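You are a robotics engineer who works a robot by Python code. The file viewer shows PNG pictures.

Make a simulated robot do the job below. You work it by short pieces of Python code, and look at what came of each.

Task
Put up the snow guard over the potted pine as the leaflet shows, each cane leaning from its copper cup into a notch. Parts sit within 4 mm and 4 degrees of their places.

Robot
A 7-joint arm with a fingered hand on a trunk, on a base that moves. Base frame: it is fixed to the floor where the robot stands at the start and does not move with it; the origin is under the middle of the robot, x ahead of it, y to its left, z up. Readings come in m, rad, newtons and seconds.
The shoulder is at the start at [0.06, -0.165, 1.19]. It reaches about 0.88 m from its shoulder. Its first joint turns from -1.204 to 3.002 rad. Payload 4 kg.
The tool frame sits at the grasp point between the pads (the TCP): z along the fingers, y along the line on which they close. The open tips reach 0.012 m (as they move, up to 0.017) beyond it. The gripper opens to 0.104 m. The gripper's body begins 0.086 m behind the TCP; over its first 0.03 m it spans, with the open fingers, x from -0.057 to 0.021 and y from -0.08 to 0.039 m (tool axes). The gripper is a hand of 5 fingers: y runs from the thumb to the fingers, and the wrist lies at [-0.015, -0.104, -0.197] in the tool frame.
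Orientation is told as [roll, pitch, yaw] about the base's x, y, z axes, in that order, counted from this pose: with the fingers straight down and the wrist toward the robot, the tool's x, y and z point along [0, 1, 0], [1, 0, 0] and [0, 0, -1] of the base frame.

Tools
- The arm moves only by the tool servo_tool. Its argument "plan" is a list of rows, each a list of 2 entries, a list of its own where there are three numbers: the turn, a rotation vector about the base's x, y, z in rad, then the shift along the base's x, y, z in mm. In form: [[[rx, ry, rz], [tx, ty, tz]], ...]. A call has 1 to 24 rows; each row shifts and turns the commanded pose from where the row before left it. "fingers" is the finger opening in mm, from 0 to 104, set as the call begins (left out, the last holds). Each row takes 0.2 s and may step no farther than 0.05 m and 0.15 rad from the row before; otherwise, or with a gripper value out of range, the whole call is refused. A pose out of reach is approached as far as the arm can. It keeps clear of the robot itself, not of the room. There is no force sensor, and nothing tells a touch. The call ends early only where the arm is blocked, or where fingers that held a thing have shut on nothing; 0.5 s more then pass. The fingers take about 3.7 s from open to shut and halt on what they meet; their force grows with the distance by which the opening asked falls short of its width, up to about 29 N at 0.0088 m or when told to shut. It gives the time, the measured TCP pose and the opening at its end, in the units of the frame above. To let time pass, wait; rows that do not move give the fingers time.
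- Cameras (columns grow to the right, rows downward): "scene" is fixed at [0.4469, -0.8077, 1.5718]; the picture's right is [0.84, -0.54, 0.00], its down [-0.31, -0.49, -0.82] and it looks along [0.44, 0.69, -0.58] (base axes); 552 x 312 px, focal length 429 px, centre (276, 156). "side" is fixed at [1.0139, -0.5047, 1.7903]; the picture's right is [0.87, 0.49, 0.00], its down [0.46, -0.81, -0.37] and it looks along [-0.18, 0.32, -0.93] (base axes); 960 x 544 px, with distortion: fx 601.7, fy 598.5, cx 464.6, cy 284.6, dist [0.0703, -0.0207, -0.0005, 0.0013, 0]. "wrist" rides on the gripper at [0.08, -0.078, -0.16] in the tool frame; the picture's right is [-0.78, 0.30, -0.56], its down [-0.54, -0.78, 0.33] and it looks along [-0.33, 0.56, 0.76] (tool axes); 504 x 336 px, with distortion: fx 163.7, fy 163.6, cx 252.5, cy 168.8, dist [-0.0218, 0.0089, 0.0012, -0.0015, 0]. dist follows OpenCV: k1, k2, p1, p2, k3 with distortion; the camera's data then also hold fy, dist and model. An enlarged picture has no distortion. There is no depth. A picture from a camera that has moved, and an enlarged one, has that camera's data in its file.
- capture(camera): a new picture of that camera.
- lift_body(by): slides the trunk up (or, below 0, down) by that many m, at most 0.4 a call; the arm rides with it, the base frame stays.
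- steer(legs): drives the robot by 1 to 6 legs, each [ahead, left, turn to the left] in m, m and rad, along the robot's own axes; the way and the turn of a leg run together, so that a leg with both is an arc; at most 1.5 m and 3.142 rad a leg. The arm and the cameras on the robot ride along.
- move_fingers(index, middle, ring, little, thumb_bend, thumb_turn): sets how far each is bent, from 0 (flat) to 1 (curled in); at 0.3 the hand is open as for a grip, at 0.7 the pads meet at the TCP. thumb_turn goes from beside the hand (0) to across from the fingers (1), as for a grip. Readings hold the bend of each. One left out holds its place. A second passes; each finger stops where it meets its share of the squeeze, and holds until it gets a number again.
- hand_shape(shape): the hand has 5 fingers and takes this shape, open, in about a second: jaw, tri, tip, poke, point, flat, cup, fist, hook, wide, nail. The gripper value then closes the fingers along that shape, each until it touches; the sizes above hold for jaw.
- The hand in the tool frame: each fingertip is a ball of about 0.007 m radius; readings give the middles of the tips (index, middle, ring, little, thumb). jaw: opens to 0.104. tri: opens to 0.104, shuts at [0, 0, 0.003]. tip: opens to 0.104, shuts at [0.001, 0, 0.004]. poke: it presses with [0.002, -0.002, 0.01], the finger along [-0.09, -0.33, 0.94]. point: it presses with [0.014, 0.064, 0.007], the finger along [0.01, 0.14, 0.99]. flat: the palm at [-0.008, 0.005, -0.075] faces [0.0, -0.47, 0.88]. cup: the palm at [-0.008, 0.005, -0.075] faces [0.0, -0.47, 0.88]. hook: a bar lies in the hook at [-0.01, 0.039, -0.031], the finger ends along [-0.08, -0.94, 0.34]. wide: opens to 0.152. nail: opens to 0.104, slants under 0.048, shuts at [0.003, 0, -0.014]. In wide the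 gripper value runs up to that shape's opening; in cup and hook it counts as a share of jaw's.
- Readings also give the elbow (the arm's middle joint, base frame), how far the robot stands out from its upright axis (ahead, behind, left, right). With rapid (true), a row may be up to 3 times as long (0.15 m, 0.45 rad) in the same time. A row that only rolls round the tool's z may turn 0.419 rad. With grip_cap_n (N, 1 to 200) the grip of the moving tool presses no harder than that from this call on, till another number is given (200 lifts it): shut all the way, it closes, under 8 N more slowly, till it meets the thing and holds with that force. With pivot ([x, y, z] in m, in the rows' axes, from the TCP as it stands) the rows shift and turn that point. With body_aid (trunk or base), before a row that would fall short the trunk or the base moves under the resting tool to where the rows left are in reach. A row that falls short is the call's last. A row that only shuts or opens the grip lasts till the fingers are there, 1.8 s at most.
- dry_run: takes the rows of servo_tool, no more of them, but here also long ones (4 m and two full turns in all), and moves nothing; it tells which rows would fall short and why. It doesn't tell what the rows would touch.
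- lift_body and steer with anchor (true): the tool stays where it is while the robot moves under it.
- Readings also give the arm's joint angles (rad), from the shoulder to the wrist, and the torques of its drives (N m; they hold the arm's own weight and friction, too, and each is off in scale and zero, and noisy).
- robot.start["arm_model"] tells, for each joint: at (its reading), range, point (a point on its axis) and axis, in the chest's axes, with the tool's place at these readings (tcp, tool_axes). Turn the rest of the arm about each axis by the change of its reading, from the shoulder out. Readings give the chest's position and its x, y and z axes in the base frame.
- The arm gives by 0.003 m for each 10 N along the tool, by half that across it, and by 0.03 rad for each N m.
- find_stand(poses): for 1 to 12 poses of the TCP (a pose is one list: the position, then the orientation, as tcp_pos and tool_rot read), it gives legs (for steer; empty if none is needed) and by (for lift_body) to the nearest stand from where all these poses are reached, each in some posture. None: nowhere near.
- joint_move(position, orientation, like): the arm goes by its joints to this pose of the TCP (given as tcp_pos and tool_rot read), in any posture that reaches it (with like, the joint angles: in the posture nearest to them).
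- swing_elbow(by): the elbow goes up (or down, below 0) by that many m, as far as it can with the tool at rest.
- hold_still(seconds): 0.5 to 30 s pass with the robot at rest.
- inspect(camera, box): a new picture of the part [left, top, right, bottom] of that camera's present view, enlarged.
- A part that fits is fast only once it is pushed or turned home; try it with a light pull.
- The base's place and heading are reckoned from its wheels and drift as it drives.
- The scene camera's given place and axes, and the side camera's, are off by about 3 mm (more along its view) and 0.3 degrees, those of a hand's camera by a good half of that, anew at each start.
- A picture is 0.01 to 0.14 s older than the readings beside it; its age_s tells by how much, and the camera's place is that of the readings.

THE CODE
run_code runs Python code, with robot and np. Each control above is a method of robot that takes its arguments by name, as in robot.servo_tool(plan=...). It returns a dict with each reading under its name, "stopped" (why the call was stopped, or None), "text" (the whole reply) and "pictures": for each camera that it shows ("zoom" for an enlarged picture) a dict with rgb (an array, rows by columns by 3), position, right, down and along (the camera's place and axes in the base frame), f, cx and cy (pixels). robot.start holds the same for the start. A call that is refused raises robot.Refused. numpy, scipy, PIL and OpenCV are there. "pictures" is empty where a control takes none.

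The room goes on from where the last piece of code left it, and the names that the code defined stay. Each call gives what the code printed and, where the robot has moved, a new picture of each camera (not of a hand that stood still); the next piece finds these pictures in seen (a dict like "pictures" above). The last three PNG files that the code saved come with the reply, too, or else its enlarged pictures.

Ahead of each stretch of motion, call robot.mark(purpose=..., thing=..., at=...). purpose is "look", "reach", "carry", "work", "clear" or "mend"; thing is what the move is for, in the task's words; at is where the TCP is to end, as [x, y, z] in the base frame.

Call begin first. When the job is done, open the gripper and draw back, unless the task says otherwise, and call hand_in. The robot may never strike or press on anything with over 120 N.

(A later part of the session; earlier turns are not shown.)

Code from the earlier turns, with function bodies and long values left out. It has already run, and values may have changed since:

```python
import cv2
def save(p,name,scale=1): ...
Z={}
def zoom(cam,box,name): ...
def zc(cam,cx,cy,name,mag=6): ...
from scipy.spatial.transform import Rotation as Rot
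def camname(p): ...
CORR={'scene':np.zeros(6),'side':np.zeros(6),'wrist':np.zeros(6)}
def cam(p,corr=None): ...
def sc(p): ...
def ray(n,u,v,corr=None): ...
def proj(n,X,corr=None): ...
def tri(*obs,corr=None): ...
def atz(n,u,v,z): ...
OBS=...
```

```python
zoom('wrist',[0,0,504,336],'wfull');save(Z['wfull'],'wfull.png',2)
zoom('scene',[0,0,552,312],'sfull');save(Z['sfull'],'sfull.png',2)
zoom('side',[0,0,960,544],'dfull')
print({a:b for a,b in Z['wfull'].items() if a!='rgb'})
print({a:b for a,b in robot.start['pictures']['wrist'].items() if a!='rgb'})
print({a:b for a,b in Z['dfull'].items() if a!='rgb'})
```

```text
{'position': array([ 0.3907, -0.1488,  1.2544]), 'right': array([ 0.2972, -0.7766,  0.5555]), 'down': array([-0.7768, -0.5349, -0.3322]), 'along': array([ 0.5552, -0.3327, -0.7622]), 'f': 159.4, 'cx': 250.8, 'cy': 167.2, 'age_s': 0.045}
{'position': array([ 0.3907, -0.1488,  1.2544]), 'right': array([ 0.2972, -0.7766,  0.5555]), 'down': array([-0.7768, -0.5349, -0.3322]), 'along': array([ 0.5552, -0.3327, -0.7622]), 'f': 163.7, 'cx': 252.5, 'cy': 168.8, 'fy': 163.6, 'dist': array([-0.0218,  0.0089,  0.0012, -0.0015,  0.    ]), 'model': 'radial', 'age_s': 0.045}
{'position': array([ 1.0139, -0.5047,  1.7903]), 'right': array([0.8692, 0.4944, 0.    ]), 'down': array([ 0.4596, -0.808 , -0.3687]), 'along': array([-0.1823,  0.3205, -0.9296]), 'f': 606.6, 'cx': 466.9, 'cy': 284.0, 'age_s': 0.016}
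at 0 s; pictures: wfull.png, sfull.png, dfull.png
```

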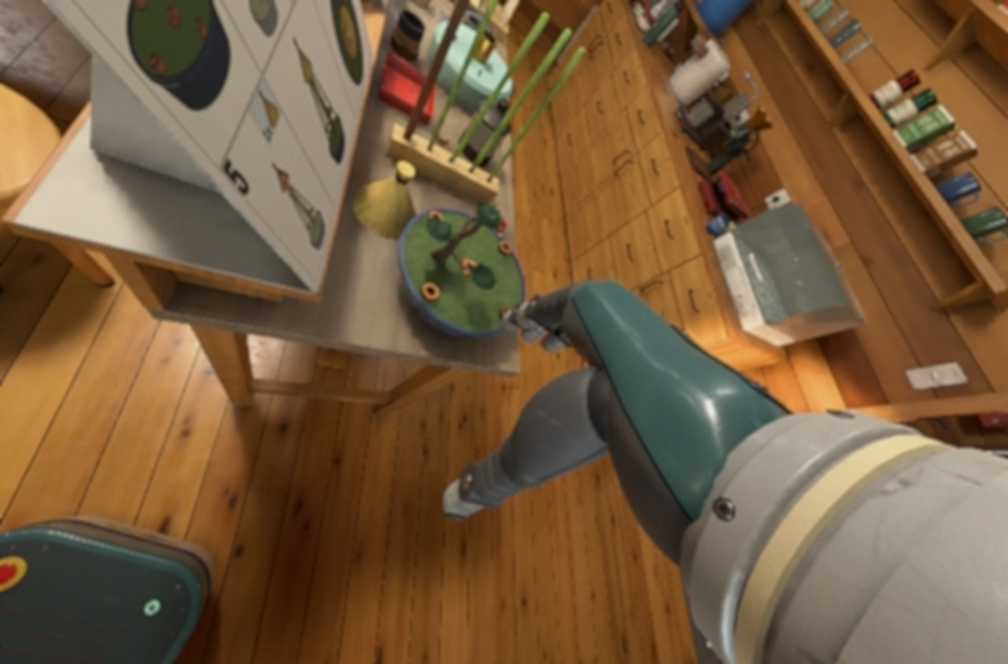

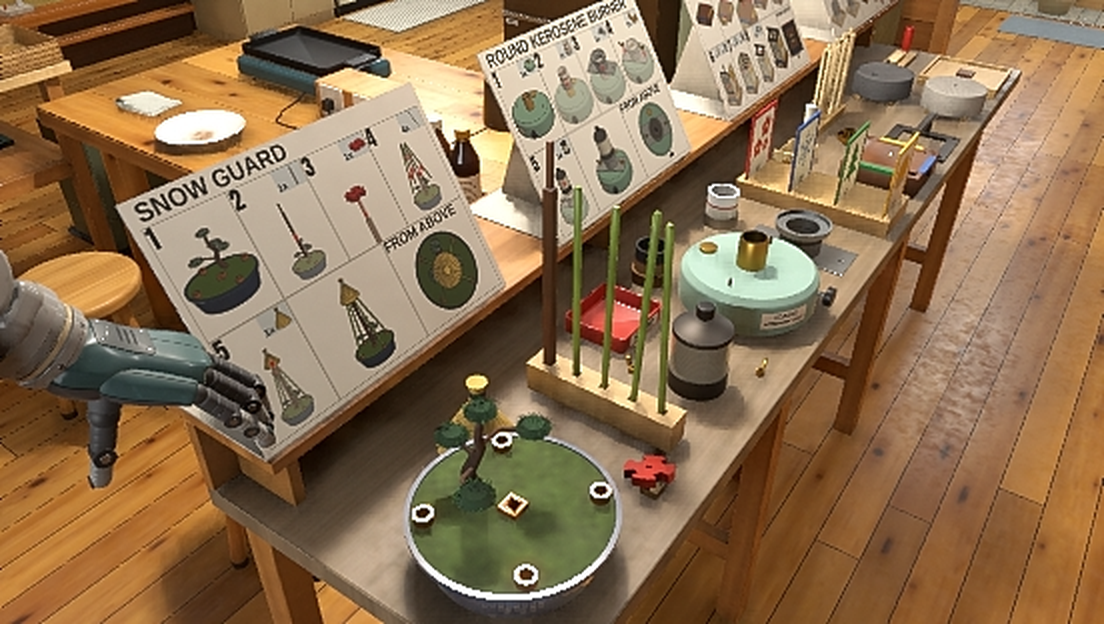

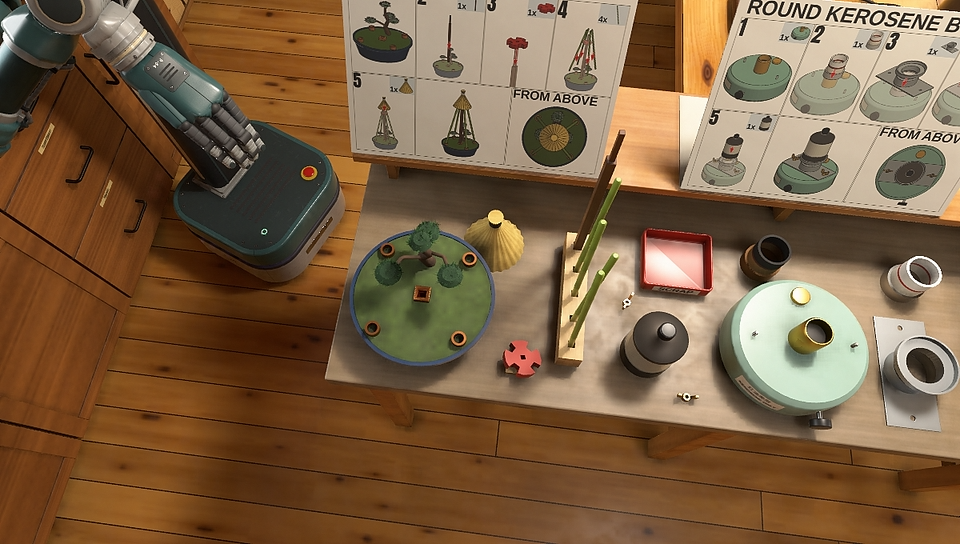

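```python
P={k:tri(*o)[0] for k,o in OBS.items()}
C=np.mean([P[k] for k in ['cupNE','cupNW','cupSW','cupSE']],0)
d=(P['cupNE']-P['cupNW']+P['cupSE']-P['cupSW']); TH=np.arctan2(d[1],d[0]); print(C,np.degrees(TH))
RT=Rot.from_euler('z',TH).as_matrix(); O=np.array([C[0],C[1],0])
def T(X): return (np.asarray(X)-O)@RT
def B(X): return np.asarray(X)@RT.T+O
for k in P: print(k,T(P[k]))
print('robot',T([0,0,0]))
for n,a in {'tablecorner':('dfull',326,378,0.767),'tablefront':('dfull',950,456,0.767),'cab1':('dfull',168,207,0),'cab2':('dfull',40,544,0),'leg':('dfull',400,425,0),
 'base_c1':('dfull',275,282,0.03),'cabW1':('wfull',570,270,0),'cabW2':('wfull',548,110,0),'legW':('wfull',378,412,0),'legW2':('wfull',245,405,0)}.items(): print(n,T(atz(*a)))
for n,o in {'leafBL':[('dfull',352,151),('sfull',270,459)],'leafBR':[('top1',435,330),('sfull',507,285)],
 'treetop':[('cap1',170,238),('caps',303,392)],'padR':[('cap1',352,452),('caps',572,475)],'padL':[('sock',276,128),('socks',366,255)],'padB':[('cap1',220,180),('caps',158,516)],
 'chim':[('dfull',666,331),('sfull',705,307)]}.items():
    X,e=tri(*o); print(n,T(X),e)
# leaflet top corners: assume same u as the bottom corners
for n,a,b in [('TL',('sfull',116,206),[('dfull',352,151),('sfull',270,459)]),('TR',('sfull',411,83),[('top1',435,330),('sfull',507,285)])]:
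    o,d=ray(*a); ot=T(o); dt=d@RT; u=T(tri(*b)[0])[0]; print(n,ot+dt*(u-ot[0])/dt[0])
print('cams',T(Z['sfull']['position']),T(Z['dfull']['position']))
```

```text
[ 0.7686 -0.2261  0.8419] 22.582719923490863
sock_a [-0.0132  0.0124  0.8381]
sock_b [0.0132 0.013  0.8372]
sock_c [ 0.0136 -0.0121  0.8364]
sock_d [-0.0131 -0.0127  0.8375]
cupNE [0.0714 0.0711 0.842 ]
cupNW [-0.071   0.0709  0.8424]
cupSW [-0.0716 -0.0709  0.842 ]
cupSE [ 0.0711 -0.0711  0.8414]
colh [ 0.1808 -0.0762  0.7904]
col1 [ 0.2037 -0.0549  0.779 ]
col2 [ 0.2118 -0.0852  0.7848]
col3 [ 0.2032 -0.1     0.791 ]
col4 [ 0.1743 -0.107   0.7993]
col5 [ 0.158  -0.0976  0.8015]
col6 [ 0.15   -0.0677  0.7956]
col7 [ 0.1584 -0.0527  0.7901]
col8 [ 0.1875 -0.0459  0.7811]
rack1 [ 0.2375 -0.0758  0.8132]
rack2 [ 0.2779 -0.0759  0.8132]
rack3 [0.2377 0.1562 0.8139]
rack1b [ 0.238  -0.0757  0.768 ]
rack2b [ 0.2782 -0.0757  0.7673]
poletop [0.2572 0.1299 1.1506]
cane1 [0.2661 0.095  1.0964]
cane3 [ 0.2659 -0.0156  1.0961]
cane4 [ 0.2486 -0.0411  1.0962]
cane2 [0.249  0.0298 1.096 ]
captop [0.108  0.1378 0.8766]
robot [-0.6229  0.504   0.    ]
tablecorner [-0.1482 -0.1497  0.767 ]
tablefront [ 0.8889 -0.1514  0.767 ]
cab1 [-0.9934  0.5056  0.    ]
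cab2 [-1.0242 -0.5421  0.    ]
leg [-0.1066 -0.1081  0.    ]
base_c1 [-0.5623  0.2746  0.03  ]
cabW1 [ 0.9137 -1.2193  0.    ]
cabW2 [ 2.5701 -1.1954  0.    ]
legW [-0.1184 -0.0748 -0.    ]
legW2 [-0.124   0.3194  0.    ]
leafBL [-0.1491  0.2154  0.9087] 1.2743244030682566
leafBR [0.2748 0.2169 0.9032] 2.373181889034127
treetop [-0.0004  0.0402  0.9647] 2.8739977005477155
padR [0.0497 0.006  0.9208] 4.028555683086557
padL [-0.0527  0.0092  0.8994] 3.7105566676695605
padB [0.0017 0.0884 0.902 ] 1.694968740251661
chim [ 0.3875 -0.0384  0.902 ] 5.112985150832412
TL [-0.1491  0.3704  1.169 ]
TR [0.2748 0.3673 1.1665]
cams [-0.5204 -0.4134  1.5718] [ 0.1195 -0.3514  1.7903]
at 0 s; pictures: none, as the robot has not moved
```

```python
AM=robot.start['arm_model']
q0=np.array(AM['at']);PT=np.array(AM['point']);AX=np.array(AM['axis']);AX/=np.linalg.norm(AX,axis=1)[:,None];RNG=np.array(AM['range'])
TA=np.array(AM['tool_axes']).T;U_,S_,V_=np.linalg.svd(TA);TA=U_@V_;TP=np.array(AM['tcp'])
def rv(v):
    return cv2.Rodrigues(np.asarray(v,float).reshape(3,1))[0]
def logR(R): return Rot.from_matrix(R).as_rotvec()
def fk(q):
    R=np.eye(3);t=np.zeros(3);pts=[];axs=[]
    for i in range(7):
        pts.append(R@PT[i]+t);axs.append(R@AX[i])
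        Ri=rv(AX[i]*(q[i]-q0[i])); ti=PT[i]-Ri@PT[i]
        t=R@ti+t;R=R@Ri
    return R@TP+t,R@TA,np.array(pts),np.array(axs)
R0=np.array([[0,1,0],[1,0,0],[0,0,-1.]]).T
def Rz(a): return rv([0,0,np.radians(a)])
def rpy2R(r): return Rot.from_euler('xyz',r).as_matrix()@R0
def R2rpy(R): return Rot.from_matrix(R@R0.T).as_euler('xyz')
def top(yaw): return Rz(yaw)@R0          # tool y along heading yaw
def side(phi,pitch=0):                   # tool z along heading phi, x up
    return Rz(phi)@rv([0,np.radians(pitch),0])@np.array([[0,0,1],[0,-1,0],[1,0,0.]]).T
def lean(th,a=15):                       # lean toward the centre from a cup at bearing th
    r=np.array([np.cos(np.radians(th)),np.sin(np.radians(th)),0]); return rv(np.cross(r,[0,0,1])*np.radians(a))
r=robot.dry_run(plan=[[[0,0,0.5],[100,0,0]]]); print(r)
poses={'pole':([0.257,0.13,1.085],top(180)),'poleup':([0.257,0.13,1.2],top(180)),'sock':([0,0,1.11],top(180)),'col':([0.18,-0.076,0.785],top(180)),
'cap':([0.108,0.138,0.865],top(160)),'capup':([0,0,1.32],top(160)),'c1':([0.264,0.093,1.03],side(100)),'c4':([0.25,-0.04,1.03],side(90)),
'NW':([-0.037,0.037,1.03],lean(135)@side(30)),'NE':([0.037,0.037,1.03],lean(45)@side(150)),'SW':([-0.037,-0.037,1.03],lean(225)@side(90)),'SE':([0.037,-0.037,1.03],lean(315)@side(120))}
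print(robot.find_stand(poses=[list(B(p))+list(R2rpy(RT@R)) for p,R in poses.values()]))
print(np.linalg.norm(PT[3]-PT[1]),np.linalg.norm(PT[5]-PT[3]),TA.T@(PT[5]-TP),TA.T@(PT[6]-TP))
```

```text
{'stopped': None, 'text': 'every row is in reach\nfingertips at the last pose, as now bent (base frame): [[0.616, -0.196, 1.091], [0.625, -0.21, 1.09], [0.633, -0.225, 1.094], [0.638, -0.239, 1.113], [0.516, -0.257, 1.092]]', 'every row is in reach': '', 'fingertips at the last pose, as now bent (base frame)': [[0.616, -0.196, 1.091], [0.625, -0.21, 1.09], [0.633, -0.225, 1.094], [0.638, -0.239, 1.113], [0.516, -0.257, 1.092]], 'pictures': {}}
{'stopped': None, 'text': 'legs: None\nby: None', 'legs': None, 'by': None, 'pictures': {}}
0.3406227238456061 0.32064386786589266 [-0.0151 -0.1044 -0.1972] [-0.015  -0.0713 -0.1533]
at 0 s; pictures: scene, wrist, side
```

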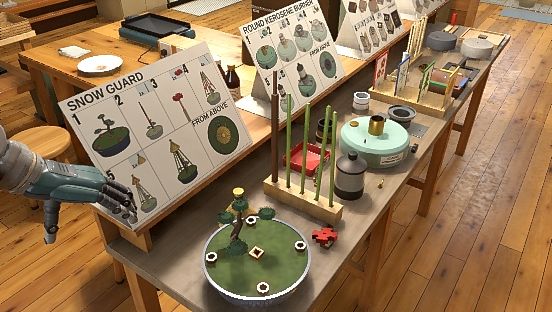

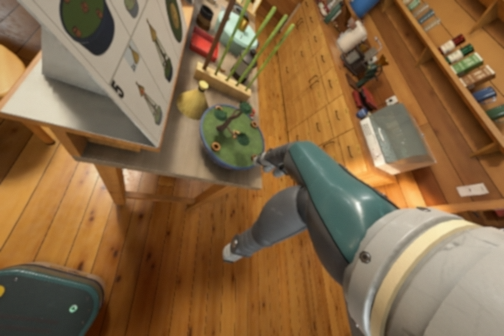

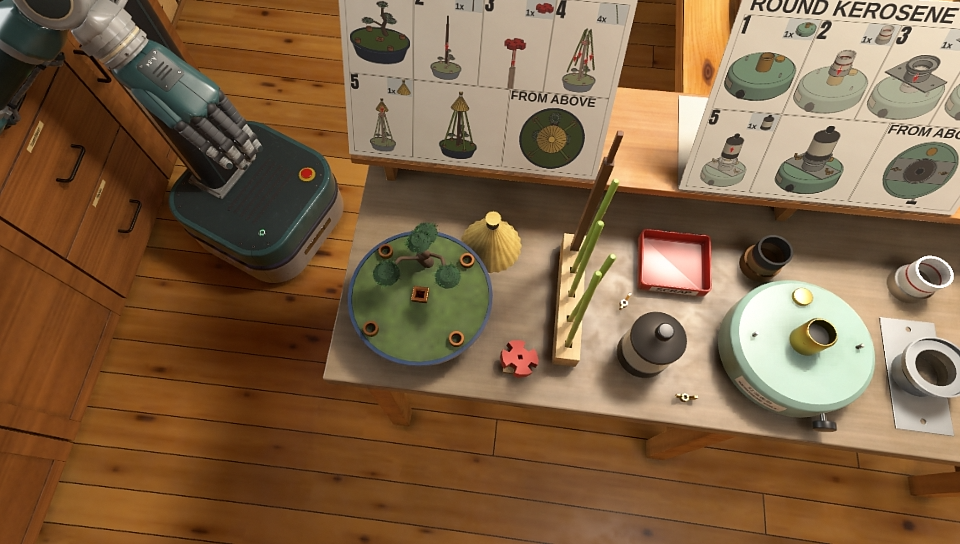

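```python
def ik(p,R,q,it=60,w=0.3):
    q=q.copy();mid=RNG.mean(1);half=(RNG[:,1]-RNG[:,0])/2
    for k in range(it):
        t,M,pts,axs=fk(q)
        e=np.r_[p-t,0.3*logR(R@M.T)]
        J=np.vstack([np.cross(axs,t-pts).T,0.3*axs.T])
        Ji=J.T@np.linalg.inv(J@J.T+1e-5*np.eye(6))
        s=(q-mid)/half; g=-s**3/half*w
        dq=Ji@e+(np.eye(7)-Ji@J)@g*(k<it-4)
        n=np.abs(dq).max(); dq*=min(1,0.3/max(n,1e-9))
        q=np.clip(q+dq,RNG[:,0]+0.02,RNG[:,1]-0.02)
    t,M,pts,axs=fk(q)
    return q,np.linalg.norm(np.r_[p-t,0.3*logR(R@M.T)]),pts
def follow(q,p,R,n=12,it=8):
    t,M,_,_=fk(q);dr=logR(R@M.T);worst=0
    for s in np.linspace(0,1,n+1)[1:]:
        q,e,pts=ik(t+(p-t)*s,rv(dr*s)@M,q,it=it);worst=max(worst,e)
    return q,worst,pts
def evalstand(u,v,h,zc_,seq,verbose=False):
    Rc=Rz(h);c=np.array([u,v,zc_]);q=q0.copy();m=9;out=[]
    for k,(p,R) in seq:
        q,e,pts=follow(q,Rc.T@(np.array(p)-c),Rc.T@R)
        mar=np.minimum(q-RNG[:,0],RNG[:,1]-q).min()-e*20;m=min(m,mar)
        if verbose: print(k.ljust(7),q.round(2),round(e,4),'mar',round(mar,2),'elbow',(Rc@pts[3]+c).round(2),'wrist',(Rc@pts[5]+c).round(2))
    return m
seq=[(k,poses[k]) for k in ['pole','poleup','sock','col','sock','c4','NW','c4','NE','c1','SW','c1','SE','cap','capup']]
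import time;t=time.time()
for st in [(-0.1,-0.52,90,1.35),(-0.15,-0.5,70,1.35),(0.0,-0.55,100,1.35)]:
    print(st,evalstand(*st,seq,True))
print(time.time()-t)
```

```text
pole    [ 1.51  0.44 -0.87  0.35 -1.61  1.71 -2.98] 0.5643 mar -11.27 elbow [ 0.19 -0.15  1.35] wrist [0.26 0.16 1.39]
poleup  [ 1.74  0.33 -1.01  0.05 -1.59  1.81 -2.98] 0.5836 mar -11.65 elbow [ 0.15 -0.14  1.42] wrist [0.26 0.16 1.47]
sock    [ 2.95 -0.38 -0.82  0.05 -1.4   1.99 -2.98] 0.8512 mar -17.0 elbow [-0.08 -0.42  1.66] wrist [-0.2  -0.36  1.95]
col     [ 2.95 -0.38 -1.06  0.05 -1.65  1.52 -2.98] 1.2247 mar -24.47 elbow [-0.08 -0.41  1.66] wrist [-0.2  -0.35  1.95]
sock    [ 2.95 -0.38 -1.02  0.05 -1.61  1.97 -2.98] 0.813 mar -16.24 elbow [-0.08 -0.41  1.66] wrist [-0.2  -0.36  1.95]
c4      [ 2.95 -0.38 -0.71  0.05 -1.33  1.56 -2.98] 1.2747 mar -25.47 elbow [-0.08 -0.42  1.66] wrist [-0.2  -0.36  1.95]
NW      [ 2.95 -0.38 -0.95  0.05 -1.55  1.9  -2.98] 1.2305 mar -24.59 elbow [-0.08 -0.41  1.66] wrist [-0.2  -0.36  1.95]
c4      [ 2.95 -0.38 -0.76  0.05 -1.37  1.55 -2.98] 1.2601 mar -25.18 elbow [-0.08 -0.42  1.66] wrist [-0.2  -0.36  1.95]
NE      [ 2.95 -0.38 -0.98  0.05 -1.62  1.96 -2.98] 0.9851 mar -19.68 elbow [-0.08 -0.41  1.66] wrist [-0.2  -0.36  1.95]
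c1      [ 2.95 -0.38 -0.64  0.05 -1.3   1.68 -2.98] 1.3084 mar -26.15 elbow [-0.08 -0.42  1.66] wrist [-0.2  -0.36  1.95]
SW      [ 2.95 -0.38 -0.96  0.05 -1.65  1.92 -2.98] 1.0863 mar -21.71 elbow [-0.08 -0.41  1.66] wrist [-0.2  -0.36  1.95]
c1      [ 2.95 -0.38 -0.57  0.05 -1.29  1.82 -2.98] 1.3175 mar -26.33 elbow [-0.08 -0.42  1.66] wrist [-0.2  -0.36  1.95]
SE      [ 2.95 -0.38 -0.94  0.05 -1.68  1.87 -2.98] 1.0071 mar -20.12 elbow [-0.08 -0.41  1.66] wrist [-0.2  -0.36  1.95]
cap     [ 2.95 -0.38 -0.68  0.05 -1.43  1.99 -2.98] 1.0883 mar -21.75 elbow [-0.08 -0.42  1.66] wrist [-0.2  -0.36  1.95]
capup   [ 2.95 -0.38 -0.85  0.05 -1.59  1.71 -2.98] 0.6528 mar -13.04 elbow [-0.08 -0.42  1.66] wrist [-0.2  -0.36  1.95]
(-0.1, -0.52, 90, 1.35) -26.33045647900214
pole    [ 1.69 -0.13 -0.98  0.05 -1.53  1.69 -2.98] 0.6198 mar -12.38 elbow [ 0.08 -0.17  1.4 ] wrist [0.15 0.14 1.44]
poleup  [ 1.7   0.02 -1.02  0.35 -1.52  1.76 -2.97] 0.5481 mar -10.93 elbow [ 0.13 -0.18  1.4 ] wrist [0.16 0.13 1.49]
sock    [ 1.14  0.31 -0.94  1.31 -1.53  1.58 -2.98] 0.3654 mar -7.29 elbow [ 0.21 -0.25  1.23] wrist [0.1  0.04 1.31]
col     [ 1.01  0.1  -0.99  0.05 -1.53  1.39 -2.98] 0.7202 mar -14.38 elbow [ 0.14 -0.23  1.18] wrist [0.26 0.01 1.01]
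sock    [ 2.95 -0.38 -0.95  0.05 -1.49  1.99 -2.98] 0.9944 mar -19.87 elbow [-0.1  -0.41  1.66] wrist [-0.19 -0.31  1.95]
c4      [ 2.95 -0.38 -0.94  0.05 -1.5   1.41 -2.98] 1.1528 mar -23.04 elbow [-0.1  -0.41  1.66] wrist [-0.19 -0.31  1.95]
NW      [ 2.95 -0.38 -0.7   0.05 -1.28  1.99 -2.98] 1.1883 mar -23.75 elbow [-0.09 -0.41  1.66] wrist [-0.19 -0.32  1.95]
c4      [ 2.95 -0.38 -1.13  0.05 -1.73  1.75 -2.98] 1.0786 mar -21.55 elbow [-0.1  -0.4   1.65] wrist [-0.19 -0.31  1.95]
NE      [ 2.95 -0.38 -0.71  0.05 -1.33  1.99 -2.98] 0.9796 mar -19.57 elbow [-0.09 -0.41  1.66] wrist [-0.19 -0.32  1.95]
c1      [ 2.95 -0.38 -1.05  0.05 -1.7   1.61 -2.98] 1.1129 mar -22.24 elbow [-0.1  -0.41  1.66] wrist [-0.19 -0.31  1.95]
SW      [ 2.95 -0.38 -0.7   0.05 -1.37  1.99 -2.98] 1.0986 mar -21.95 elbow [-0.09 -0.41  1.66] wrist [-0.19 -0.32  1.95]
c1      [ 2.95 -0.38 -0.96  0.05 -1.65  1.57 -2.98] 1.1303 mar -22.59 elbow [-0.1  -0.41  1.66] wrist [-0.19 -0.31  1.95]
SE      [ 2.95 -0.38 -0.76  0.05 -1.48  1.99 -2.98] 0.9834 mar -19.65 elbow [-0.1  -0.41  1.66] wrist [-0.19 -0.31  1.95]
cap     [ 2.95 -0.38 -0.74  0.05 -1.46  1.64 -2.98] 1.1055 mar -22.09 elbow [-0.1  -0.41  1.66] wrist [-0.19 -0.31  1.95]
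capup   [ 2.95 -0.38 -0.91  0.05 -1.64  1.81 -2.98] 0.6249 mar -12.48 elbow [-0.1  -0.41  1.66] wrist [-0.19 -0.31  1.95]
(-0.15, -0.5, 70, 1.35) -23.74691342608828
pole    [ 1.52  0.45 -0.85  0.05 -1.63  1.67 -2.98] 0.5907 mar -11.79 elbow [ 0.23 -0.13  1.35] wrist [0.31 0.17 1.34]
poleup  [ 1.65  0.49 -0.96  0.05 -1.6   1.79 -2.98] 0.5727 mar -11.43 elbow [ 0.24 -0.14  1.39] wrist [0.34 0.16 1.41]
sock    [ 2.95 -0.38 -0.75  0.05 -1.38  1.99 -2.98] 0.9314 mar -18.61 elbow [ 0.   -0.45  1.66] wrist [-0.12 -0.41  1.95]
col     [ 2.95 -0.38 -1.03  0.05 -1.68  1.59 -2.98] 1.1898 mar -23.78 elbow [-0.   -0.44  1.66] wrist [-0.13 -0.4   1.95]
sock    [ 2.95 -0.38 -0.94  0.05 -1.59  1.98 -2.98] 0.7949 mar -15.88 elbow [-0.   -0.44  1.66] wrist [-0.13 -0.41  1.95]
c4      [ 2.95 -0.38 -0.67  0.05 -1.35  1.59 -2.98] 1.2879 mar -25.74 elbow [ 0.   -0.45  1.66] wrist [-0.12 -0.41  1.95]
NW      [ 2.95 -0.38 -0.91  0.05 -1.55  1.91 -2.98] 1.2063 mar -24.11 elbow [ 0.   -0.44  1.66] wrist [-0.13 -0.41  1.95]
c4      [ 2.95 -0.38 -0.68  0.05 -1.35  1.61 -2.98] 1.284 mar -25.66 elbow [ 0.   -0.45  1.66] wrist [-0.12 -0.41  1.95]
NE      [ 2.95 -0.38 -0.94  0.05 -1.64  1.93 -2.98] 1.0004 mar -19.99 elbow [-0.   -0.44  1.66] wrist [-0.13 -0.41  1.95]
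c1      [ 2.95 -0.38 -0.57  0.05 -1.29  1.8  -2.98] 1.3374 mar -26.73 elbow [ 0.01 -0.45  1.66] wrist [-0.12 -0.41  1.95]
SW      [ 2.95 -0.38 -0.93  0.05 -1.68  1.85 -2.98] 1.1144 mar -22.27 elbow [ 0.   -0.44  1.66] wrist [-0.13 -0.41  1.95]
c1      [ 2.95 -0.38 -0.54  0.05 -1.33  1.99 -2.98] 1.3329 mar -26.64 elbow [ 0.01 -0.45  1.66] wrist [-0.12 -0.41  1.95]
SE      [ 2.95 -0.38 -0.88  0.05 -1.69  1.75 -2.98] 1.0377 mar -20.73 elbow [ 0.   -0.44  1.66] wrist [-0.13 -0.41  1.95]
cap     [ 2.95 -0.38 -0.72  0.05 -1.53  1.99 -2.98] 1.0813 mar -21.61 elbow [ 0.   -0.45  1.66] wrist [-0.12 -0.41  1.95]
capup   [ 2.95 -0.38 -0.73  0.05 -1.52  1.77 -2.98] 0.6508 mar -13.0 elbow [ 0.   -0.45  1.66] wrist [-0.12 -0.41  1.95]
(0.0, -0.55, 100, 1.35) -26.728107963253738
0.8238663673400879
at 0 s; pictures: none, as the robot has not moved
```

```python
_,RZ0,PZ,AZ=fk(np.zeros(7));print(AZ,PZ)
WT=TA.T@(PT[5]-TP)
SH=PT[1]
q4s=np.linspace(0.0,2.6,400)
Ws=np.array([fk(np.array([0,0,0,a,0,0,0]))[2][5] for a in q4s]);Ds=np.linalg.norm(Ws-SH,axis=1);print(Ds.max(),q4s[Ds.argmax()],Ds[-1])
i0=Ds.argmax()
def ang(ax,a,b):
    a=a-ax*(a@ax);b=b-ax*(b@ax);return np.arctan2(ax@np.cross(a,b),a@b)
def dec3(R,a1,a2,a3):
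    v=R@a3;c=a1@a2
    al=(c*(a2@a3)-a1@v)/(c*c-1);be=(c*(a1@v)-a2@a3)/(c*c-1);n=np.cross(a1,a2)
    g2=(1-al*al-be*be-2*al*be*c)/(n@n);g=np.sqrt(max(g2,0));out=[]
    for s in (1,-1):
        z=al*a1+be*a2+s*g*n;t2=ang(a2,a3,z);t1=ang(a1,z,v)
        R3=(rv(a1*t1)@rv(a2*t2)).T@R;t3=ang(a3,a2,R3@a2);out.append((t1,t2,t3))
    return out
def frame(a,b):
    a=a/np.linalg.norm(a);b=b-a*(a@b);b/=np.linalg.norm(b);return np.array([a,b,np.cross(a,b)]).T
def aik(p,R,sw):
    W=p+R@WT;D=np.linalg.norm(W-SH)
    if D>Ds.max() or D<Ds[-1]: return []
    q4=np.interp(-D,-Ds[i0:],q4s[i0:]);R4=rv(AZ[3]*q4);W0=PZ[3]+R4@(PZ[5]-PZ[3])
    d=(W-SH)/D;e=rv(d*np.radians(-sw))@np.array([0,0,-1.])   # sw=0 elbow down, 90 out to the right
    Rs=frame(d,e)@frame(W0-SH,PZ[3]-SH).T;out=[]
    for s in dec3(Rs,*AZ[:3]):
        for w in dec3((Rs@R4).T@R@RZ0.T,*AZ[4:]):
            q=np.r_[s,q4,w];out.append((np.minimum(q-RNG[:,0],RNG[:,1]-q).min(),q,SH+Rs@(PZ[3]-SH),W))
    return out
def table(st,seq,sws=(20,40,60,80,100)):
    u,v,h,z=st;Rc=Rz(h);c=np.array([u,v,z])
    for k,(p,R) in seq:
        line=k.ljust(9)
        for br in (1,-1):
            best=None;ms=[]
            for sw in sws:
                S=[s for s in aik(Rc.T@(np.array(p)-c),Rc.T@R,sw) if s[1][5]*br>0]
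                if not S: ms.append('  -  ');continue
                s=max(S,key=lambda s:s[0]);ms.append('%5.2f'%s[0])
                if best is None or s[0]>best[0]:best=s
            line+=' '.join(ms)+' '+(np.array2string(best[1][3:],precision=1,floatmode='fixed',sign=' ') if best else '')+' | '
        print(line)
print([ (round(s[0],2),s[1].round(2)) for s in aik(TP,TA,65)])
seq=[]
for y in (0,45,90,135,180): seq.append(('poleT%d'%y,([0.257,0.13,1.085],top(y))))
for y in (0,90,180): seq.append(('sockT%d'%y,([0,0,1.15],top(y))))
for y in (0,90,180): seq.append(('colT%d'%y,([0.18,-0.076,0.785],top(y))))
for y in (0,180): seq.append(('poleS%d'%y,([0.257,0.13,1.03],side(y))))
for y in (90,180): seq.append(('sockS%d'%y,([0,0,1.07],side(y))))
for y in (45,90,135,180): seq.append(('c4S%d'%y,([0.25,-0.04,1.03],side(y))))
for y in (0,30,45): seq.append(('NW%d'%y,([-0.037,0.037,1.03],lean(135)@side(y))))
for y in (135,150,180): seq.append(('NE%d'%y,([0.037,0.037,1.03],lean(45)@side(y))))
for y in (45,90,120): seq.append(('SW%d'%y,([-0.037,-0.037,1.03],lean(225)@side(y))))
for y in (60,90,135): seq.append(('SE%d'%y,([0.037,-0.037,1.03],lean(315)@side(y))))
table((-0.1,-0.52,90,1.35),seq)
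```

```text
[[ 0.     -1.      0.0033]
 [-1.      0.     -0.002 ]
 [ 0.0019 -0.0034 -1.    ]
 [-0.0001 -1.      0.0034]
 [ 0.0019 -0.0034 -1.    ]
 [-0.0001 -1.      0.0035]
 [ 0.0019 -0.0035 -1.    ]] [[ 0.0577 -0.0911  0.0003]
 [ 0.0577 -0.1611  0.0005]
 [ 0.0579 -0.1615 -0.1015]
 [ 0.0783 -0.1623 -0.3395]
 [ 0.0586 -0.1626 -0.442 ]
 [ 0.0591 -0.1633 -0.6595]
 [ 0.0592 -0.1635 -0.7145]]
0.6612374863991669 0.1238095238095238 0.21580742321382532
[(np.float64(0.29), array([ 1.08,  1.14, -0.62,  2.23,  1.17, -1.7 ,  0.85])), (np.float64(0.29), array([ 1.08,  1.14, -0.62,  2.23, -1.97,  1.7 , -2.29])), (np.float64(-0.91), array([-2.06,  2.01,  2.52,  2.23,  1.17, -1.7 ,  0.85])), (np.float64(-0.91), array([-2.06,  2.01,  2.52,  2.23, -1.97,  1.7 , -2.29]))]
poleT0    0.03 -0.23  0.11  0.22  0.36 [ 1.1 -2.1  1.6 -1.1] |  0.10  0.07  0.11  0.22  0.36 [ 1.1  1.1 -1.6  2.0] | 
poleT45  -0.24 -0.04  0.22  0.46  0.68 [ 1.4 -2.2  1.2 -1.7] |  0.38  0.40  0.48  0.62  0.77 [ 1.4  1.0 -1.2  1.5] | 
poleT90  -0.01 -0.08  0.08  0.21  0.31 [ 1.4 -1.8  0.8 -2.7] |  0.54  0.67  0.84  1.04  0.78 [ 1.4  1.1 -1.0  0.4] | 
poleT135  0.42  0.56  0.73  0.76  0.83 [ 1.0 -0.9  1.0  2.2] |  0.42  0.56  0.73  0.89  0.66 [ 1.0  1.9 -1.1 -0.9] | 
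poleT180   -     -     -     -     -    |   -     -     -     -     -    | 
sockT0   -0.57 -0.62 -0.50 -0.28 -0.03 [ 1.7 -1.7  2.0 -0.4] | -0.57 -0.62 -0.50 -0.28 -0.03 [ 1.7  1.4 -2.0  2.7] | 
sockT90  -0.06  0.12  0.29  0.40  0.40 [ 2.1 -2.3  1.5 -1.9] |  0.01  0.12  0.29  0.40  0.40 [ 2.1  0.9 -1.5  1.2] | 
sockT180 -0.02  0.23  0.49  0.73  0.73 [ 1.6 -0.9  1.0  2.1] | -0.02  0.23  0.49  0.75  0.64 [ 1.6  1.9 -1.3 -0.9] | 
colT0     0.11 -0.17 -0.10  0.17  0.43 [ 1.4 -2.4  1.5 -0.5] |  0.37  0.31  0.32  0.40  0.35 [ 1.4  0.5 -1.6  2.5] | 
colT90    0.09 -0.05  0.07 -0.03 -0.18 [ 1.6 -2.8  0.9  2.9] |  0.60  0.84  0.89  0.89  0.89 [ 1.6  0.3 -0.7  0.4] | 
colT180   0.37  0.52  0.70  0.88  1.03 [ 1.1 -1.0  1.0  1.3] |  0.37  0.52  0.70  0.88  0.75 [ 1.1  1.8 -1.1 -1.8] | 
poleS0     -     -     -     -     -    |   -     -     -     -     -    | 
poleS180   -     -     -     -     -    |   -     -     -     -     -    | 
sockS90   0.51  0.25  0.01 -0.17 -0.26 [ 1.8  1.8  1.5 -0.2] |  0.03 -0.08 -0.03 -0.17 -0.26 [ 1.8 -1.3 -1.5  3.0] | 
sockS180  0.03 -0.08  0.06  0.54  0.89 [ 1.6  0.6  0.6  2.0] |  0.68  0.80  0.36 -0.28  0.36 [ 1.6  2.1 -0.8  0.1] | 
c4S45     0.25  0.02 -0.18 -0.31 -0.33 [ 1.6  1.8  1.8 -0.0] | -0.10 -0.08 -0.18 -0.31 -0.33 [ 1.6 -1.1 -2.0 -3.1] | 
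c4S90     0.56  0.60  0.60  0.60  0.39 [ 1.9  1.9  0.9  0.1] | -0.11 -0.05  0.08  0.23  0.39 [ 1.9 -0.8 -1.6 -2.6] | 
c4S135   -0.07 -0.04  0.47  0.67  0.72 [ 1.7  1.2  0.6  1.4] |  0.55  0.74  0.04  0.34  0.72 [ 1.7  2.1 -0.5 -0.1] | 
c4S180   -0.03  0.04  0.16  0.31  0.48 [ 1.0  0.0  1.3  2.5] |  0.37  0.52  0.38  0.04 -0.24 [ 1.0  2.2 -1.5 -0.2] | 
NW0        -     -     -     -     -    |   -     -     -     -     -    | 
NW30     -0.19 -0.22 -0.26 -0.22 -0.18 [ 0.4 -2.3  2.2  1.0] | -0.19 -0.22 -0.23 -0.22 -0.18 [ 0.4  0.8 -2.2 -2.1] | 
NW45     -0.15 -0.26 -0.31 -0.31 -0.24 [ 0.9  2.1  2.2  0.4] | -0.15 -0.26 -0.31 -0.31 -0.24 [ 0.9 -1.0 -2.2 -2.7] | 
NE135     0.63  0.82  0.82  0.82  0.82 [ 1.7  1.1  0.3  0.7] | -0.25  0.58  0.39  0.39  0.45 [ 1.7 -2.1 -0.3 -2.4] | 
NE150     0.28  0.81  0.87  0.87  0.87 [ 1.6  0.7  0.3  1.3] |  0.63  0.13  0.42  0.79  0.72 [ 1.6 -1.9 -0.5 -2.2] | 
NE180     0.06  0.15  0.36  0.69  1.05 [ 1.4  0.4  0.7  2.0] |  0.71  0.75  0.34 -0.18  0.17 [ 1.4  2.1 -0.9 -0.3] | 
SW45     -0.36 -0.52 -0.59 -0.53 -0.38 [ 1.3  2.1  2.4 -0.1] | -0.36 -0.52 -0.59 -0.53 -0.38 [ 1.3 -1.1 -2.4  3.1] | 
SW90      0.30  0.06 -0.12 -0.22 -0.20 [ 1.9  2.1  1.7 -0.1] |  0.01 -0.12 -0.12 -0.22 -0.20 [ 1.9 -1.1 -1.7  3.0] | 
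SW120     0.44  0.44  0.44  0.41  0.22 [ 2.1  2.2  0.9 -0.2] |  0.04 -0.11  0.10  0.32  0.24 [ 2.1 -0.7 -1.6 -2.7] | 
SE60      0.00 -0.23 -0.43 -0.55 -0.52 [ 1.5  1.7  2.0 -0.3] |  0.00 -0.23 -0.43 -0.55 -0.52 [ 1.5 -1.4 -2.0  2.9] | 
SE90      0.55  0.27  0.03 -0.17 -0.27 [ 1.9  1.8  1.5 -0.3] |  0.21  0.10 -0.06 -0.17 -0.27 [ 1.9 -1.3 -1.5  2.8] | 
SE135    -0.09  0.16  0.39  0.39  0.39 [ 2.1  2.4  0.6 -0.3] |  0.39  0.39  0.19 -0.13  0.12 [ 2.1  0.2 -0.4  1.4] |
at 0 s; pictures: none, as the robot has not moved
```

```python
def sideU(phi,pitch=0): return side(phi,pitch)@np.diag([-1.,-1,1])
seq=[]
for y in (0,90): seq.append(('poleT%d'%y,([0.257,0.13,1.09],top(y))));seq.append(('poleUp%d'%y,([0.257,0.13,1.17],top(y))))
for y in (90,): seq.append(('sockT%d'%y,([0,0,1.2],top(y))))
for y in (100,): seq.append(('colT%d'%y,([0.18,-0.076,0.785],rv([-0.2,0,0])@top(y))))
for y in (45,70,90,): seq.append(('c4U%d'%y,([0.25,-0.04,1.0],sideU(y))));seq.append(('c1U%d'%y,([0.26,0.09,1.0],sideU(y))))
for y in (30,45,60): seq.append(('NWU%d'%y,([-0.04,0.04,1.0],lean(135)@sideU(y))))
for y in (120,135,150): seq.append(('NEU%d'%y,([0.04,0.04,1.0],lean(45)@sideU(y))))
for y in (45,70,90): seq.append(('SWU%d'%y,([-0.04,-0.04,1.0],lean(225)@sideU(y))))
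for y in (70,90,110): seq.append(('SEU%d'%y,([0.04,-0.04,1.0],lean(315)@sideU(y))))
seq.append(('cap',([0.108,0.138,0.865],top(90))));seq.append(('capup',([0,0,1.32],top(90))))
for st in [(0.0,-0.52,90,1.35),(0.05,-0.5,105,1.35)]:
    print(st);table(st,seq)
cp=np.array([T(P['col%d'%i]) for i in range(1,9)]);cc=cp.mean(0);n=np.linalg.svd(cp-cc)[2][2];n*=np.sign(n[2]);print(cc,n,np.degrees(np.arccos(n[2])),np.degrees(np.arctan2(n[1],n[0])),np.linalg.norm(cp-cc,axis=1))
def onplane(a,c,n):
    o,d=ray(*a);o=T(o);d=d@RT;return o+d*((c-o)@n)/(d@n)
h=np.array([onplane(('col',*x),cc,n) for x in [(346.5,330.5),(374.5,329.7),(380.7,356.7),(352.7,357.7)]]);print('hole',np.linalg.norm(h-np.roll(h,1,0),axis=1))
f=np.array([onplane(('col',*x),cc,n) for x in [(382,287),(414,311),(429,372),(408,399),(345,401),(312,376),(298,315),(320,288)]]);print('floor',np.linalg.norm((f[::2]+f[1::2])/2-h.mean(0),axis=1),np.linalg.norm(f[::2]-f[1::2],axis=1))
up=np.array([0,0,1.])
h=np.array([onplane(('top1',*x),np.array([0,0,1.1506]),up) for x in [(555,39),(590,41),(588,71),(552,69)]]);print('tenon',np.linalg.norm(h-np.roll(h,1,0),axis=1))
print(T(tri(('top1',506,220),('tops',302,305))[0]))
h=np.array([onplane(('top1',*x),np.array([0,0,1.101]),up) for x in [(478,191),(538,195),(535,249),(475,245)]]);print('pole',np.linalg.norm(h-np.roll(h,1,0),axis=1))
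h=np.array([onplane(('sock',*x),np.array([0,0,.835]),up) for x in [(457,237),(508,242),(502,291),(450,286)]]);print('sock',np.linalg.norm(h-np.roll(h,1,0),axis=1))
print(T(tri(('col',319,456),('cols2',725,336))[0]))
```

```text
(0.0, -0.52, 90, 1.35)
poleT0   -0.04 -0.22 -0.01  0.10  0.25 [ 1.1 -2.0  1.8 -1.0] | -0.04 -0.06 -0.01  0.10  0.25 [ 1.1  1.1 -1.8  2.2] | 
poleUp0  -0.15 -0.22 -0.13 -0.01  0.15 [ 1.1 -2.0  1.9 -1.0] | -0.15 -0.18 -0.13 -0.01  0.15 [ 1.1  1.2 -1.9  2.1] | 
poleT90  -0.08  0.14  0.34  0.50  0.65 [ 1.5 -2.0  0.8 -2.4] |  0.47  0.59  0.75  0.94  0.76 [ 1.5  1.0 -1.1  0.6] | 
poleUp90 -0.05  0.16  0.34  0.48  0.58 [ 1.5 -1.8  0.9 -2.4] |  0.31  0.44  0.62  0.83  0.69 [ 1.5  1.1 -1.2  0.6] | 
sockT90  -0.18 -0.05  0.12  0.34  0.51 [ 2.0 -2.0  1.4 -1.6] | -0.13 -0.05  0.12  0.34  0.51 [ 2.0  1.1 -1.4  1.5] | 
colT100  -0.06  0.06  0.20  0.23  0.21 [ 1.6 -2.6  0.8 -2.4] |  0.64  0.88  0.89  0.89  0.89 [ 1.6  0.5 -0.9  0.5] | 
c4U45    -0.12  0.01  0.13  0.25  0.40 [ 2.0  2.2  1.4 -2.6] |  0.53  0.53  0.53  0.53  0.53 [ 2.0 -1.4 -0.3  0.0] | 
c1U45     0.01 -0.04  0.13  0.31  0.49 [ 1.6  2.3  1.2 -2.5] |  0.65  0.87  0.87  0.87  0.79 [ 1.6 -1.2 -0.6  0.1] | 
c4U70     0.49  0.58  0.58  0.58  0.58 [ 1.9 -0.9  0.3 -0.3] | -0.11  0.13  0.30  0.58  0.58 [ 1.9 -1.8 -0.4  1.0] | 
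c1U70     0.65  0.89  0.91  0.91  0.91 [ 1.6  0.9  0.2 -1.8] | -0.04  0.16  0.62  0.91  0.91 [ 1.6 -1.7 -0.4  1.1] | 
c4U90     0.53  0.74  0.74  0.74  0.74 [ 1.8 -1.1  0.8 -0.1] | -0.09 -0.07  0.20 -0.25  0.35 [ 1.8 -2.5 -0.6  1.8] | 
c1U90     0.70  0.92  1.11  1.11  1.11 [ 1.4 -0.5  0.6 -0.4] | -0.13 -0.02  0.19 -0.11  0.47 [ 1.4 -2.4 -0.6  1.9] | 
NWU30     0.19  0.25  0.23  0.10 -0.14 [ 1.2  2.0  1.6 -2.8] |  0.29  0.36  0.23  0.10  0.04 [ 1.2 -1.1 -1.6  0.4] | 
NWU45     0.21  0.25  0.35  0.26  0.13 [ 1.4  2.1  1.6 -2.7] |  0.43  0.52  0.43  0.26  0.13 [ 1.4 -1.3 -1.4  0.4] | 
NWU60     0.33  0.33  0.39  0.49  0.31 [ 1.5  2.2  1.5 -2.5] |  0.54  0.65  0.69  0.49  0.31 [ 1.5 -1.2 -1.3  0.5] | 
NEU120    0.65  0.88  0.98  0.98  0.90 [ 1.5 -0.8  0.6 -0.4] | -0.02  0.06  0.27 -0.11  0.20 [ 1.5  2.4 -0.6  2.7] | 
NEU135    0.61  0.82  1.01  1.15  0.91 [ 1.4 -0.4  0.9 -0.5] | -0.02  0.04  0.18  0.16 -0.25 [ 1.4  2.3 -1.0  2.8] | 
NEU150    0.33  0.51  0.68  0.80  0.87 [ 1.1 -0.2  1.1 -0.7] |  0.03  0.07  0.17  0.26 -0.11 [ 1.1  2.6 -1.2  2.7] | 
SWU45    -0.04 -0.07  0.14  0.07 -0.24 [ 1.8  2.5  1.8 -2.9] |  0.54  0.44  0.26  0.13  0.07 [ 1.8 -1.0 -1.3 -0.1] | 
SWU70    -0.01 -0.04  0.16  0.38  0.30 [ 2.0  2.4  1.4 -2.6] |  0.55  0.55  0.55  0.55  0.32 [ 2.0 -1.0 -0.7 -0.1] | 
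SWU90    -0.24  0.06  0.35  0.53  0.42 [ 2.0  2.0  0.9 -2.5] |  0.56  0.56  0.56  0.56  0.42 [ 2.0 -0.0 -0.1 -1.1] | 
SEU70     0.39  0.29  0.02 -0.05  0.20 [ 2.1  2.5  0.6  2.4] |  0.44  0.44  0.44  0.44  0.38 [ 2.1 -0.7 -0.6 -0.8] | 
SEU90     0.41 -0.06  0.17 -0.10  0.23 [ 2.1 -2.5  0.5  1.1] |  0.42  0.42  0.42  0.42  0.42 [ 2.1  0.7 -0.5 -2.1] | 
SEU110    0.54  0.54  0.54  0.54  0.54 [ 2.0 -1.8  0.9  0.5] |  0.40  0.47  0.50 -0.12  0.54 [ 2.0 -1.7 -0.3  1.1] | 
cap      -0.17 -0.01  0.14  0.27  0.39 [ 1.2 -2.5  0.7 -1.9] |  0.54  0.70  0.82  0.89  0.76 [ 1.2  0.6 -0.8  1.0] | 
capup    -0.34 -0.23 -0.03  0.22  0.50 [ 1.9 -1.8  1.5 -1.8] | -0.34 -0.23 -0.03  0.22  0.50 [ 1.9  1.4 -1.5  1.3] | 
(0.05, -0.5, 105, 1.35)
poleT0   -0.22 -0.25 -0.19 -0.04  0.16 [ 1.4 -2.0  1.8 -0.8] | -0.22 -0.25 -0.19 -0.04  0.16 [ 1.4  1.2 -1.8  2.4] | 
poleUp0  -0.34 -0.39 -0.31 -0.15  0.07 [ 1.5 -1.9  1.9 -0.8] | -0.34 -0.39 -0.31 -0.15  0.07 [ 1.5  1.3 -1.9  2.3] | 
poleT90   0.00  0.25  0.47  0.62  0.65 [ 1.8 -2.1  0.9 -2.1] |  0.35  0.47  0.65  0.71  0.65 [ 1.8  0.9 -1.2  0.8] | 
poleUp90  0.04  0.28  0.49  0.65  0.37 [ 1.8 -2.1  1.3 -2.4] |  0.16  0.31  0.51  0.69  0.37 [ 1.8  1.1 -1.3  0.8] | 
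sockT90  -0.27 -0.20 -0.03  0.20  0.36 [ 2.2 -2.0  1.5 -1.5] | -0.27 -0.20 -0.03  0.20  0.36 [ 2.2  1.1 -1.5  1.7] | 
colT100  -0.11  0.01  0.04  0.04 -0.00 [ 1.8 -2.8  0.9 -2.5] |  0.59  0.72  0.72  0.72  0.72 [ 1.8  0.3 -1.0  0.3] | 
c4U45     0.04  0.06  0.13  0.23  0.32 [ 2.1  2.1  1.7 -2.6] |  0.43  0.43  0.43  0.43  0.32 [ 2.1 -1.6 -0.5  0.2] | 
c1U45    -0.04 -0.06  0.10  0.26  0.44 [ 1.8  2.3  1.4 -2.6] |  0.61  0.69  0.69  0.69  0.60 [ 1.8 -1.2 -0.7  0.1] | 
c4U70     0.26  0.46  0.42  0.40  0.46 [ 2.1 -0.8  0.3 -0.5] | -0.03  0.32  0.28  0.40  0.46 [ 2.1 -1.6 -0.8  0.8] | 
c1U70     0.54  0.72  0.72  0.69  0.72 [ 1.8 -0.7  0.1 -0.4] | -0.02  0.30  0.72  0.72  0.72 [ 1.8 -1.9 -0.2  1.0] | 
c4U90     0.30  0.52  0.46  0.37  0.33 [ 1.9 -1.1  0.9 -0.1] | -0.13 -0.05  0.21 -0.16  0.30 [ 1.9 -2.6 -0.6  1.7] | 
c1U90     0.60  0.82  0.82  0.81  0.87 [ 1.6  0.9  0.6 -1.4] | -0.09 -0.06  0.23 -0.04  0.58 [ 1.6 -2.3 -0.6  1.7] | 
NWU30     0.15  0.22  0.05 -0.07 -0.24 [ 1.3  2.0  1.8 -2.8] |  0.37  0.23  0.05 -0.07 -0.12 [ 1.3 -1.4 -1.6  0.3] | 
NWU45     0.17  0.21  0.25  0.07 -0.04 [ 1.4  2.2  1.8 -2.7] |  0.49  0.46  0.25  0.07 -0.04 [ 1.4 -1.5 -1.3  0.3] | 
NWU60     0.25  0.26  0.33  0.29  0.11 [ 1.6  2.0  1.5 -2.7] |  0.60  0.73  0.51  0.29  0.11 [ 1.6 -1.4 -1.3  0.4] | 
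NEU120    0.63  0.77  0.77  0.77  0.77 [ 1.7 -1.2  0.7 -0.2] | -0.06  0.02  0.26 -0.22  0.45 [ 1.7 -2.4 -0.5  1.5] | 
NEU135    0.67  0.90  0.90  0.90  0.90 [ 1.6 -1.2  1.1 -0.1] | -0.08 -0.03  0.12  0.19 -0.19 [ 1.6  2.7 -0.7  2.6] | 
NEU150    0.39  0.62  0.83  0.99  1.08 [ 1.4 -0.2  0.9 -0.7] | -0.07 -0.02  0.09  0.28 -0.10 [ 1.4  2.6 -1.0  2.7] | 
SWU45    -0.09 -0.03  0.05 -0.07 -0.19 [ 1.8  2.5  2.0 -2.8] |  0.48  0.24  0.05 -0.07 -0.09 [ 1.8 -1.1 -1.5 -0.1] | 
SWU70    -0.12  0.01  0.19  0.34  0.17 [ 2.0  2.4  1.7 -2.6] |  0.50  0.50  0.50  0.34  0.17 [ 2.0 -1.1 -0.9 -0.0] | 
SWU90    -0.13  0.14  0.31  0.47  0.39 [ 2.0  2.1  1.1 -2.5] |  0.48  0.48  0.48  0.48  0.39 [ 2.0 -1.1 -0.3 -0.0] | 
SEU70     0.36  0.15 -0.06  0.01  0.26 [ 2.1  2.2  0.8  2.6] |  0.36  0.36  0.36  0.36  0.28 [ 2.1 -0.9 -0.8 -0.5] | 
SEU90    -0.05  0.12  0.12 -0.06  0.19 [ 2.2  2.3  1.1 -2.8] |  0.31  0.31  0.31  0.31  0.31 [ 2.2  0.2 -0.4 -1.7] | 
SEU110    0.38  0.38  0.38 -0.11  0.38 [ 2.1 -1.9  0.8  0.6] |  0.38  0.38  0.38  0.38  0.38 [ 2.1  1.2 -0.8 -2.6] | 
cap      -0.24 -0.11  0.02  0.13  0.22 [ 1.4 -2.6  0.8 -1.6] |  0.65  0.86  0.99  1.07  0.84 [ 1.4  0.4 -0.9  1.2] | 
capup    -0.50 -0.40 -0.19  0.08  0.38 [ 2.0 -1.7  1.6 -1.6] | -0.50 -0.40 -0.19  0.08  0.38 [ 2.0  1.4 -1.6  1.5] | 
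[ 0.1808 -0.0764  0.7903] [0.2335 0.2375 0.9429] 19.45543708493661 45.47723228363859 [0.0333 0.0326 0.0326 0.0326 0.0331 0.0325 0.0327 0.0326]
hole [0.0086 0.0087 0.0085 0.0086]
floor [0.0195 0.0194 0.0193 0.0195] [0.0114 0.0117 0.0116 0.012 ]
tenon [0.0077 0.0074 0.0077 0.0076]
[0.2574 0.1303 1.0873]
pole [0.0143 0.0134 0.0143 0.0133]
sock [0.015  0.0147 0.0149 0.0149]
[ 0.1714 -0.1096  0.7879]
at 0 s; pictures: none, as the robot has not moved
```

```python
zc('scene',45,178,'h0s',6);zc('side',165,68,'h0d',6);zc('side',235,145,'h0f',6)
r0=robot.start
```

```text
at 0 s; pictures: h0s.png, h0d.png, h0f.png
```

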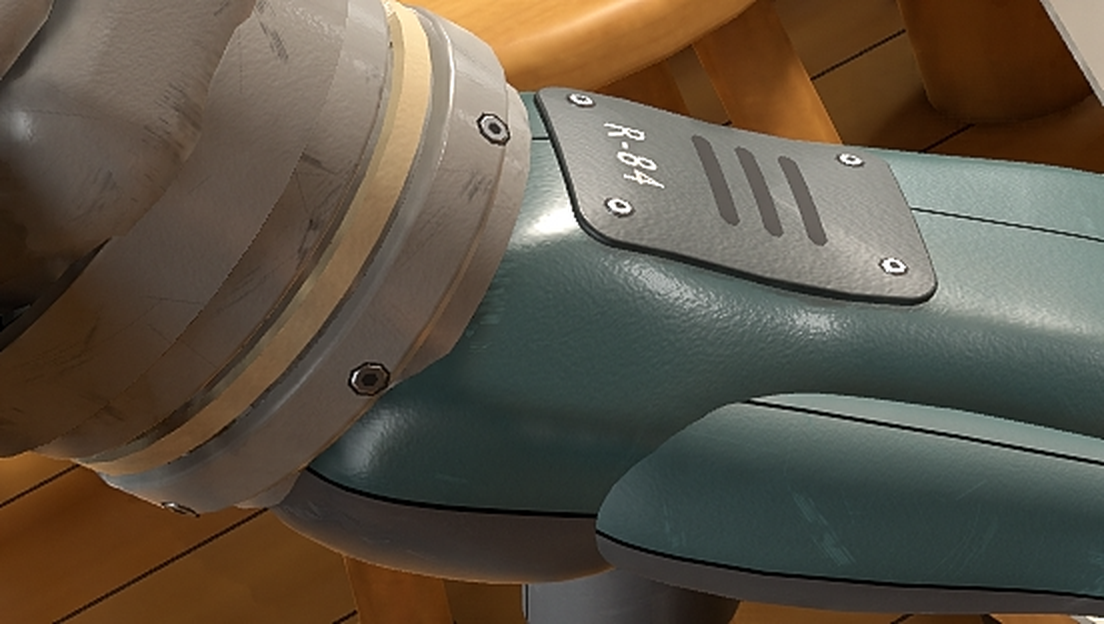

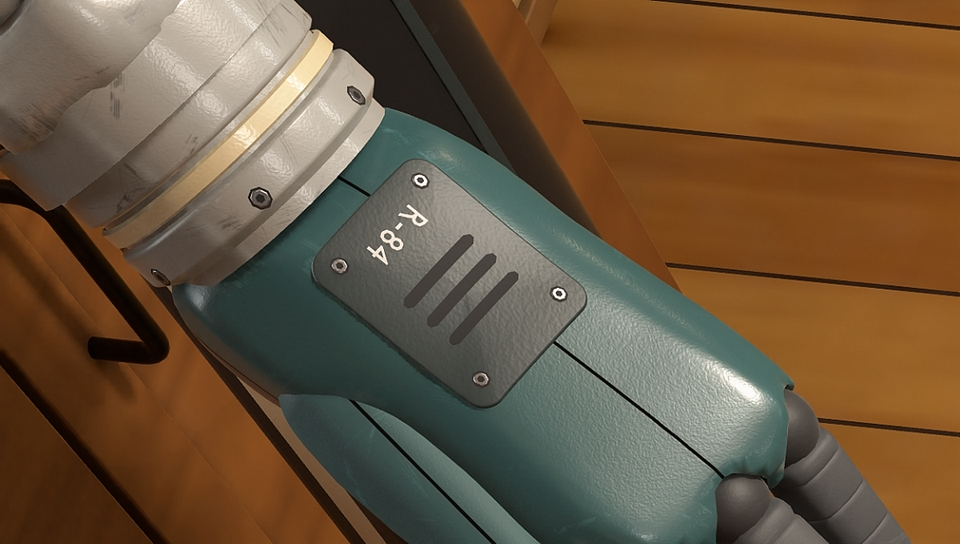

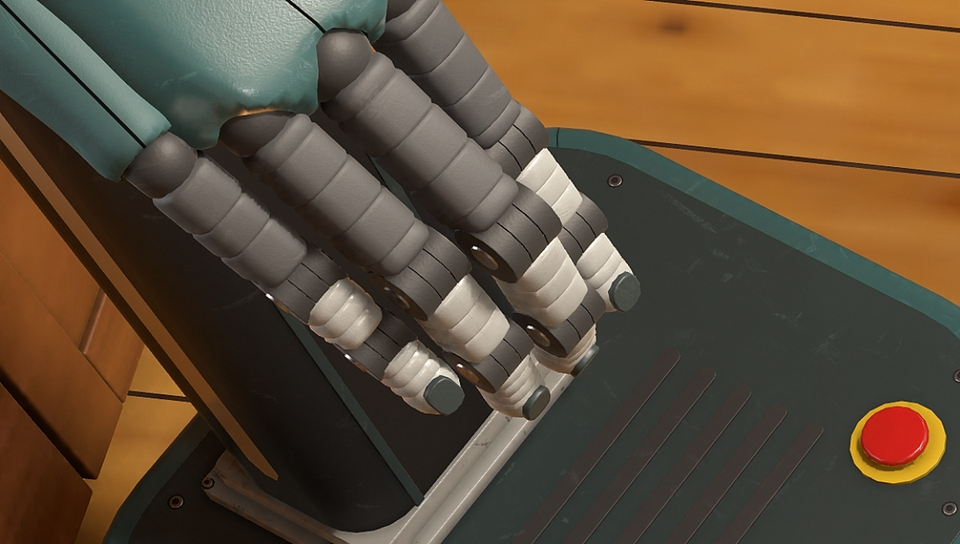

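```python
from PIL import ImageDraw
def pose(r): return np.array(r['tcp_pos']),rpy2R(r['tool_rot'])
def tipsB(r):
    p,R=pose(r); return p+np.array(r['fingertips'])@R.T
def overlay(n,pts,rad=0.007,out=None,col='red',lines=()):
    p=Z[n];im=save(p,'_t.jpg',sc(p));d=ImageDraw.Draw(im);o,M=cam(p)
    for X in pts:
        u,v=proj(n,X);rr=rad*p['f']*sc(p)/((X-o)@M[:,2]);d.ellipse([u-rr,v-rr,u+rr,v+rr],outline=col);d.ellipse([u-1,v-1,u+1,v+1],fill=col)
    for a,b in lines: d.line([tuple(proj(n,a)),tuple(proj(n,b))],fill='cyan')
    im.save((out or n)+'.png')
zc('scene',90,222,'h0t',5);zc('wrist',255,205,'h0w',2.6)
for n in ['h0t','h0f','h0w']: overlay(n,tipsB(r0))
```

```text
at 0 s; pictures: h0t.png, h0f.png, h0w.png
```

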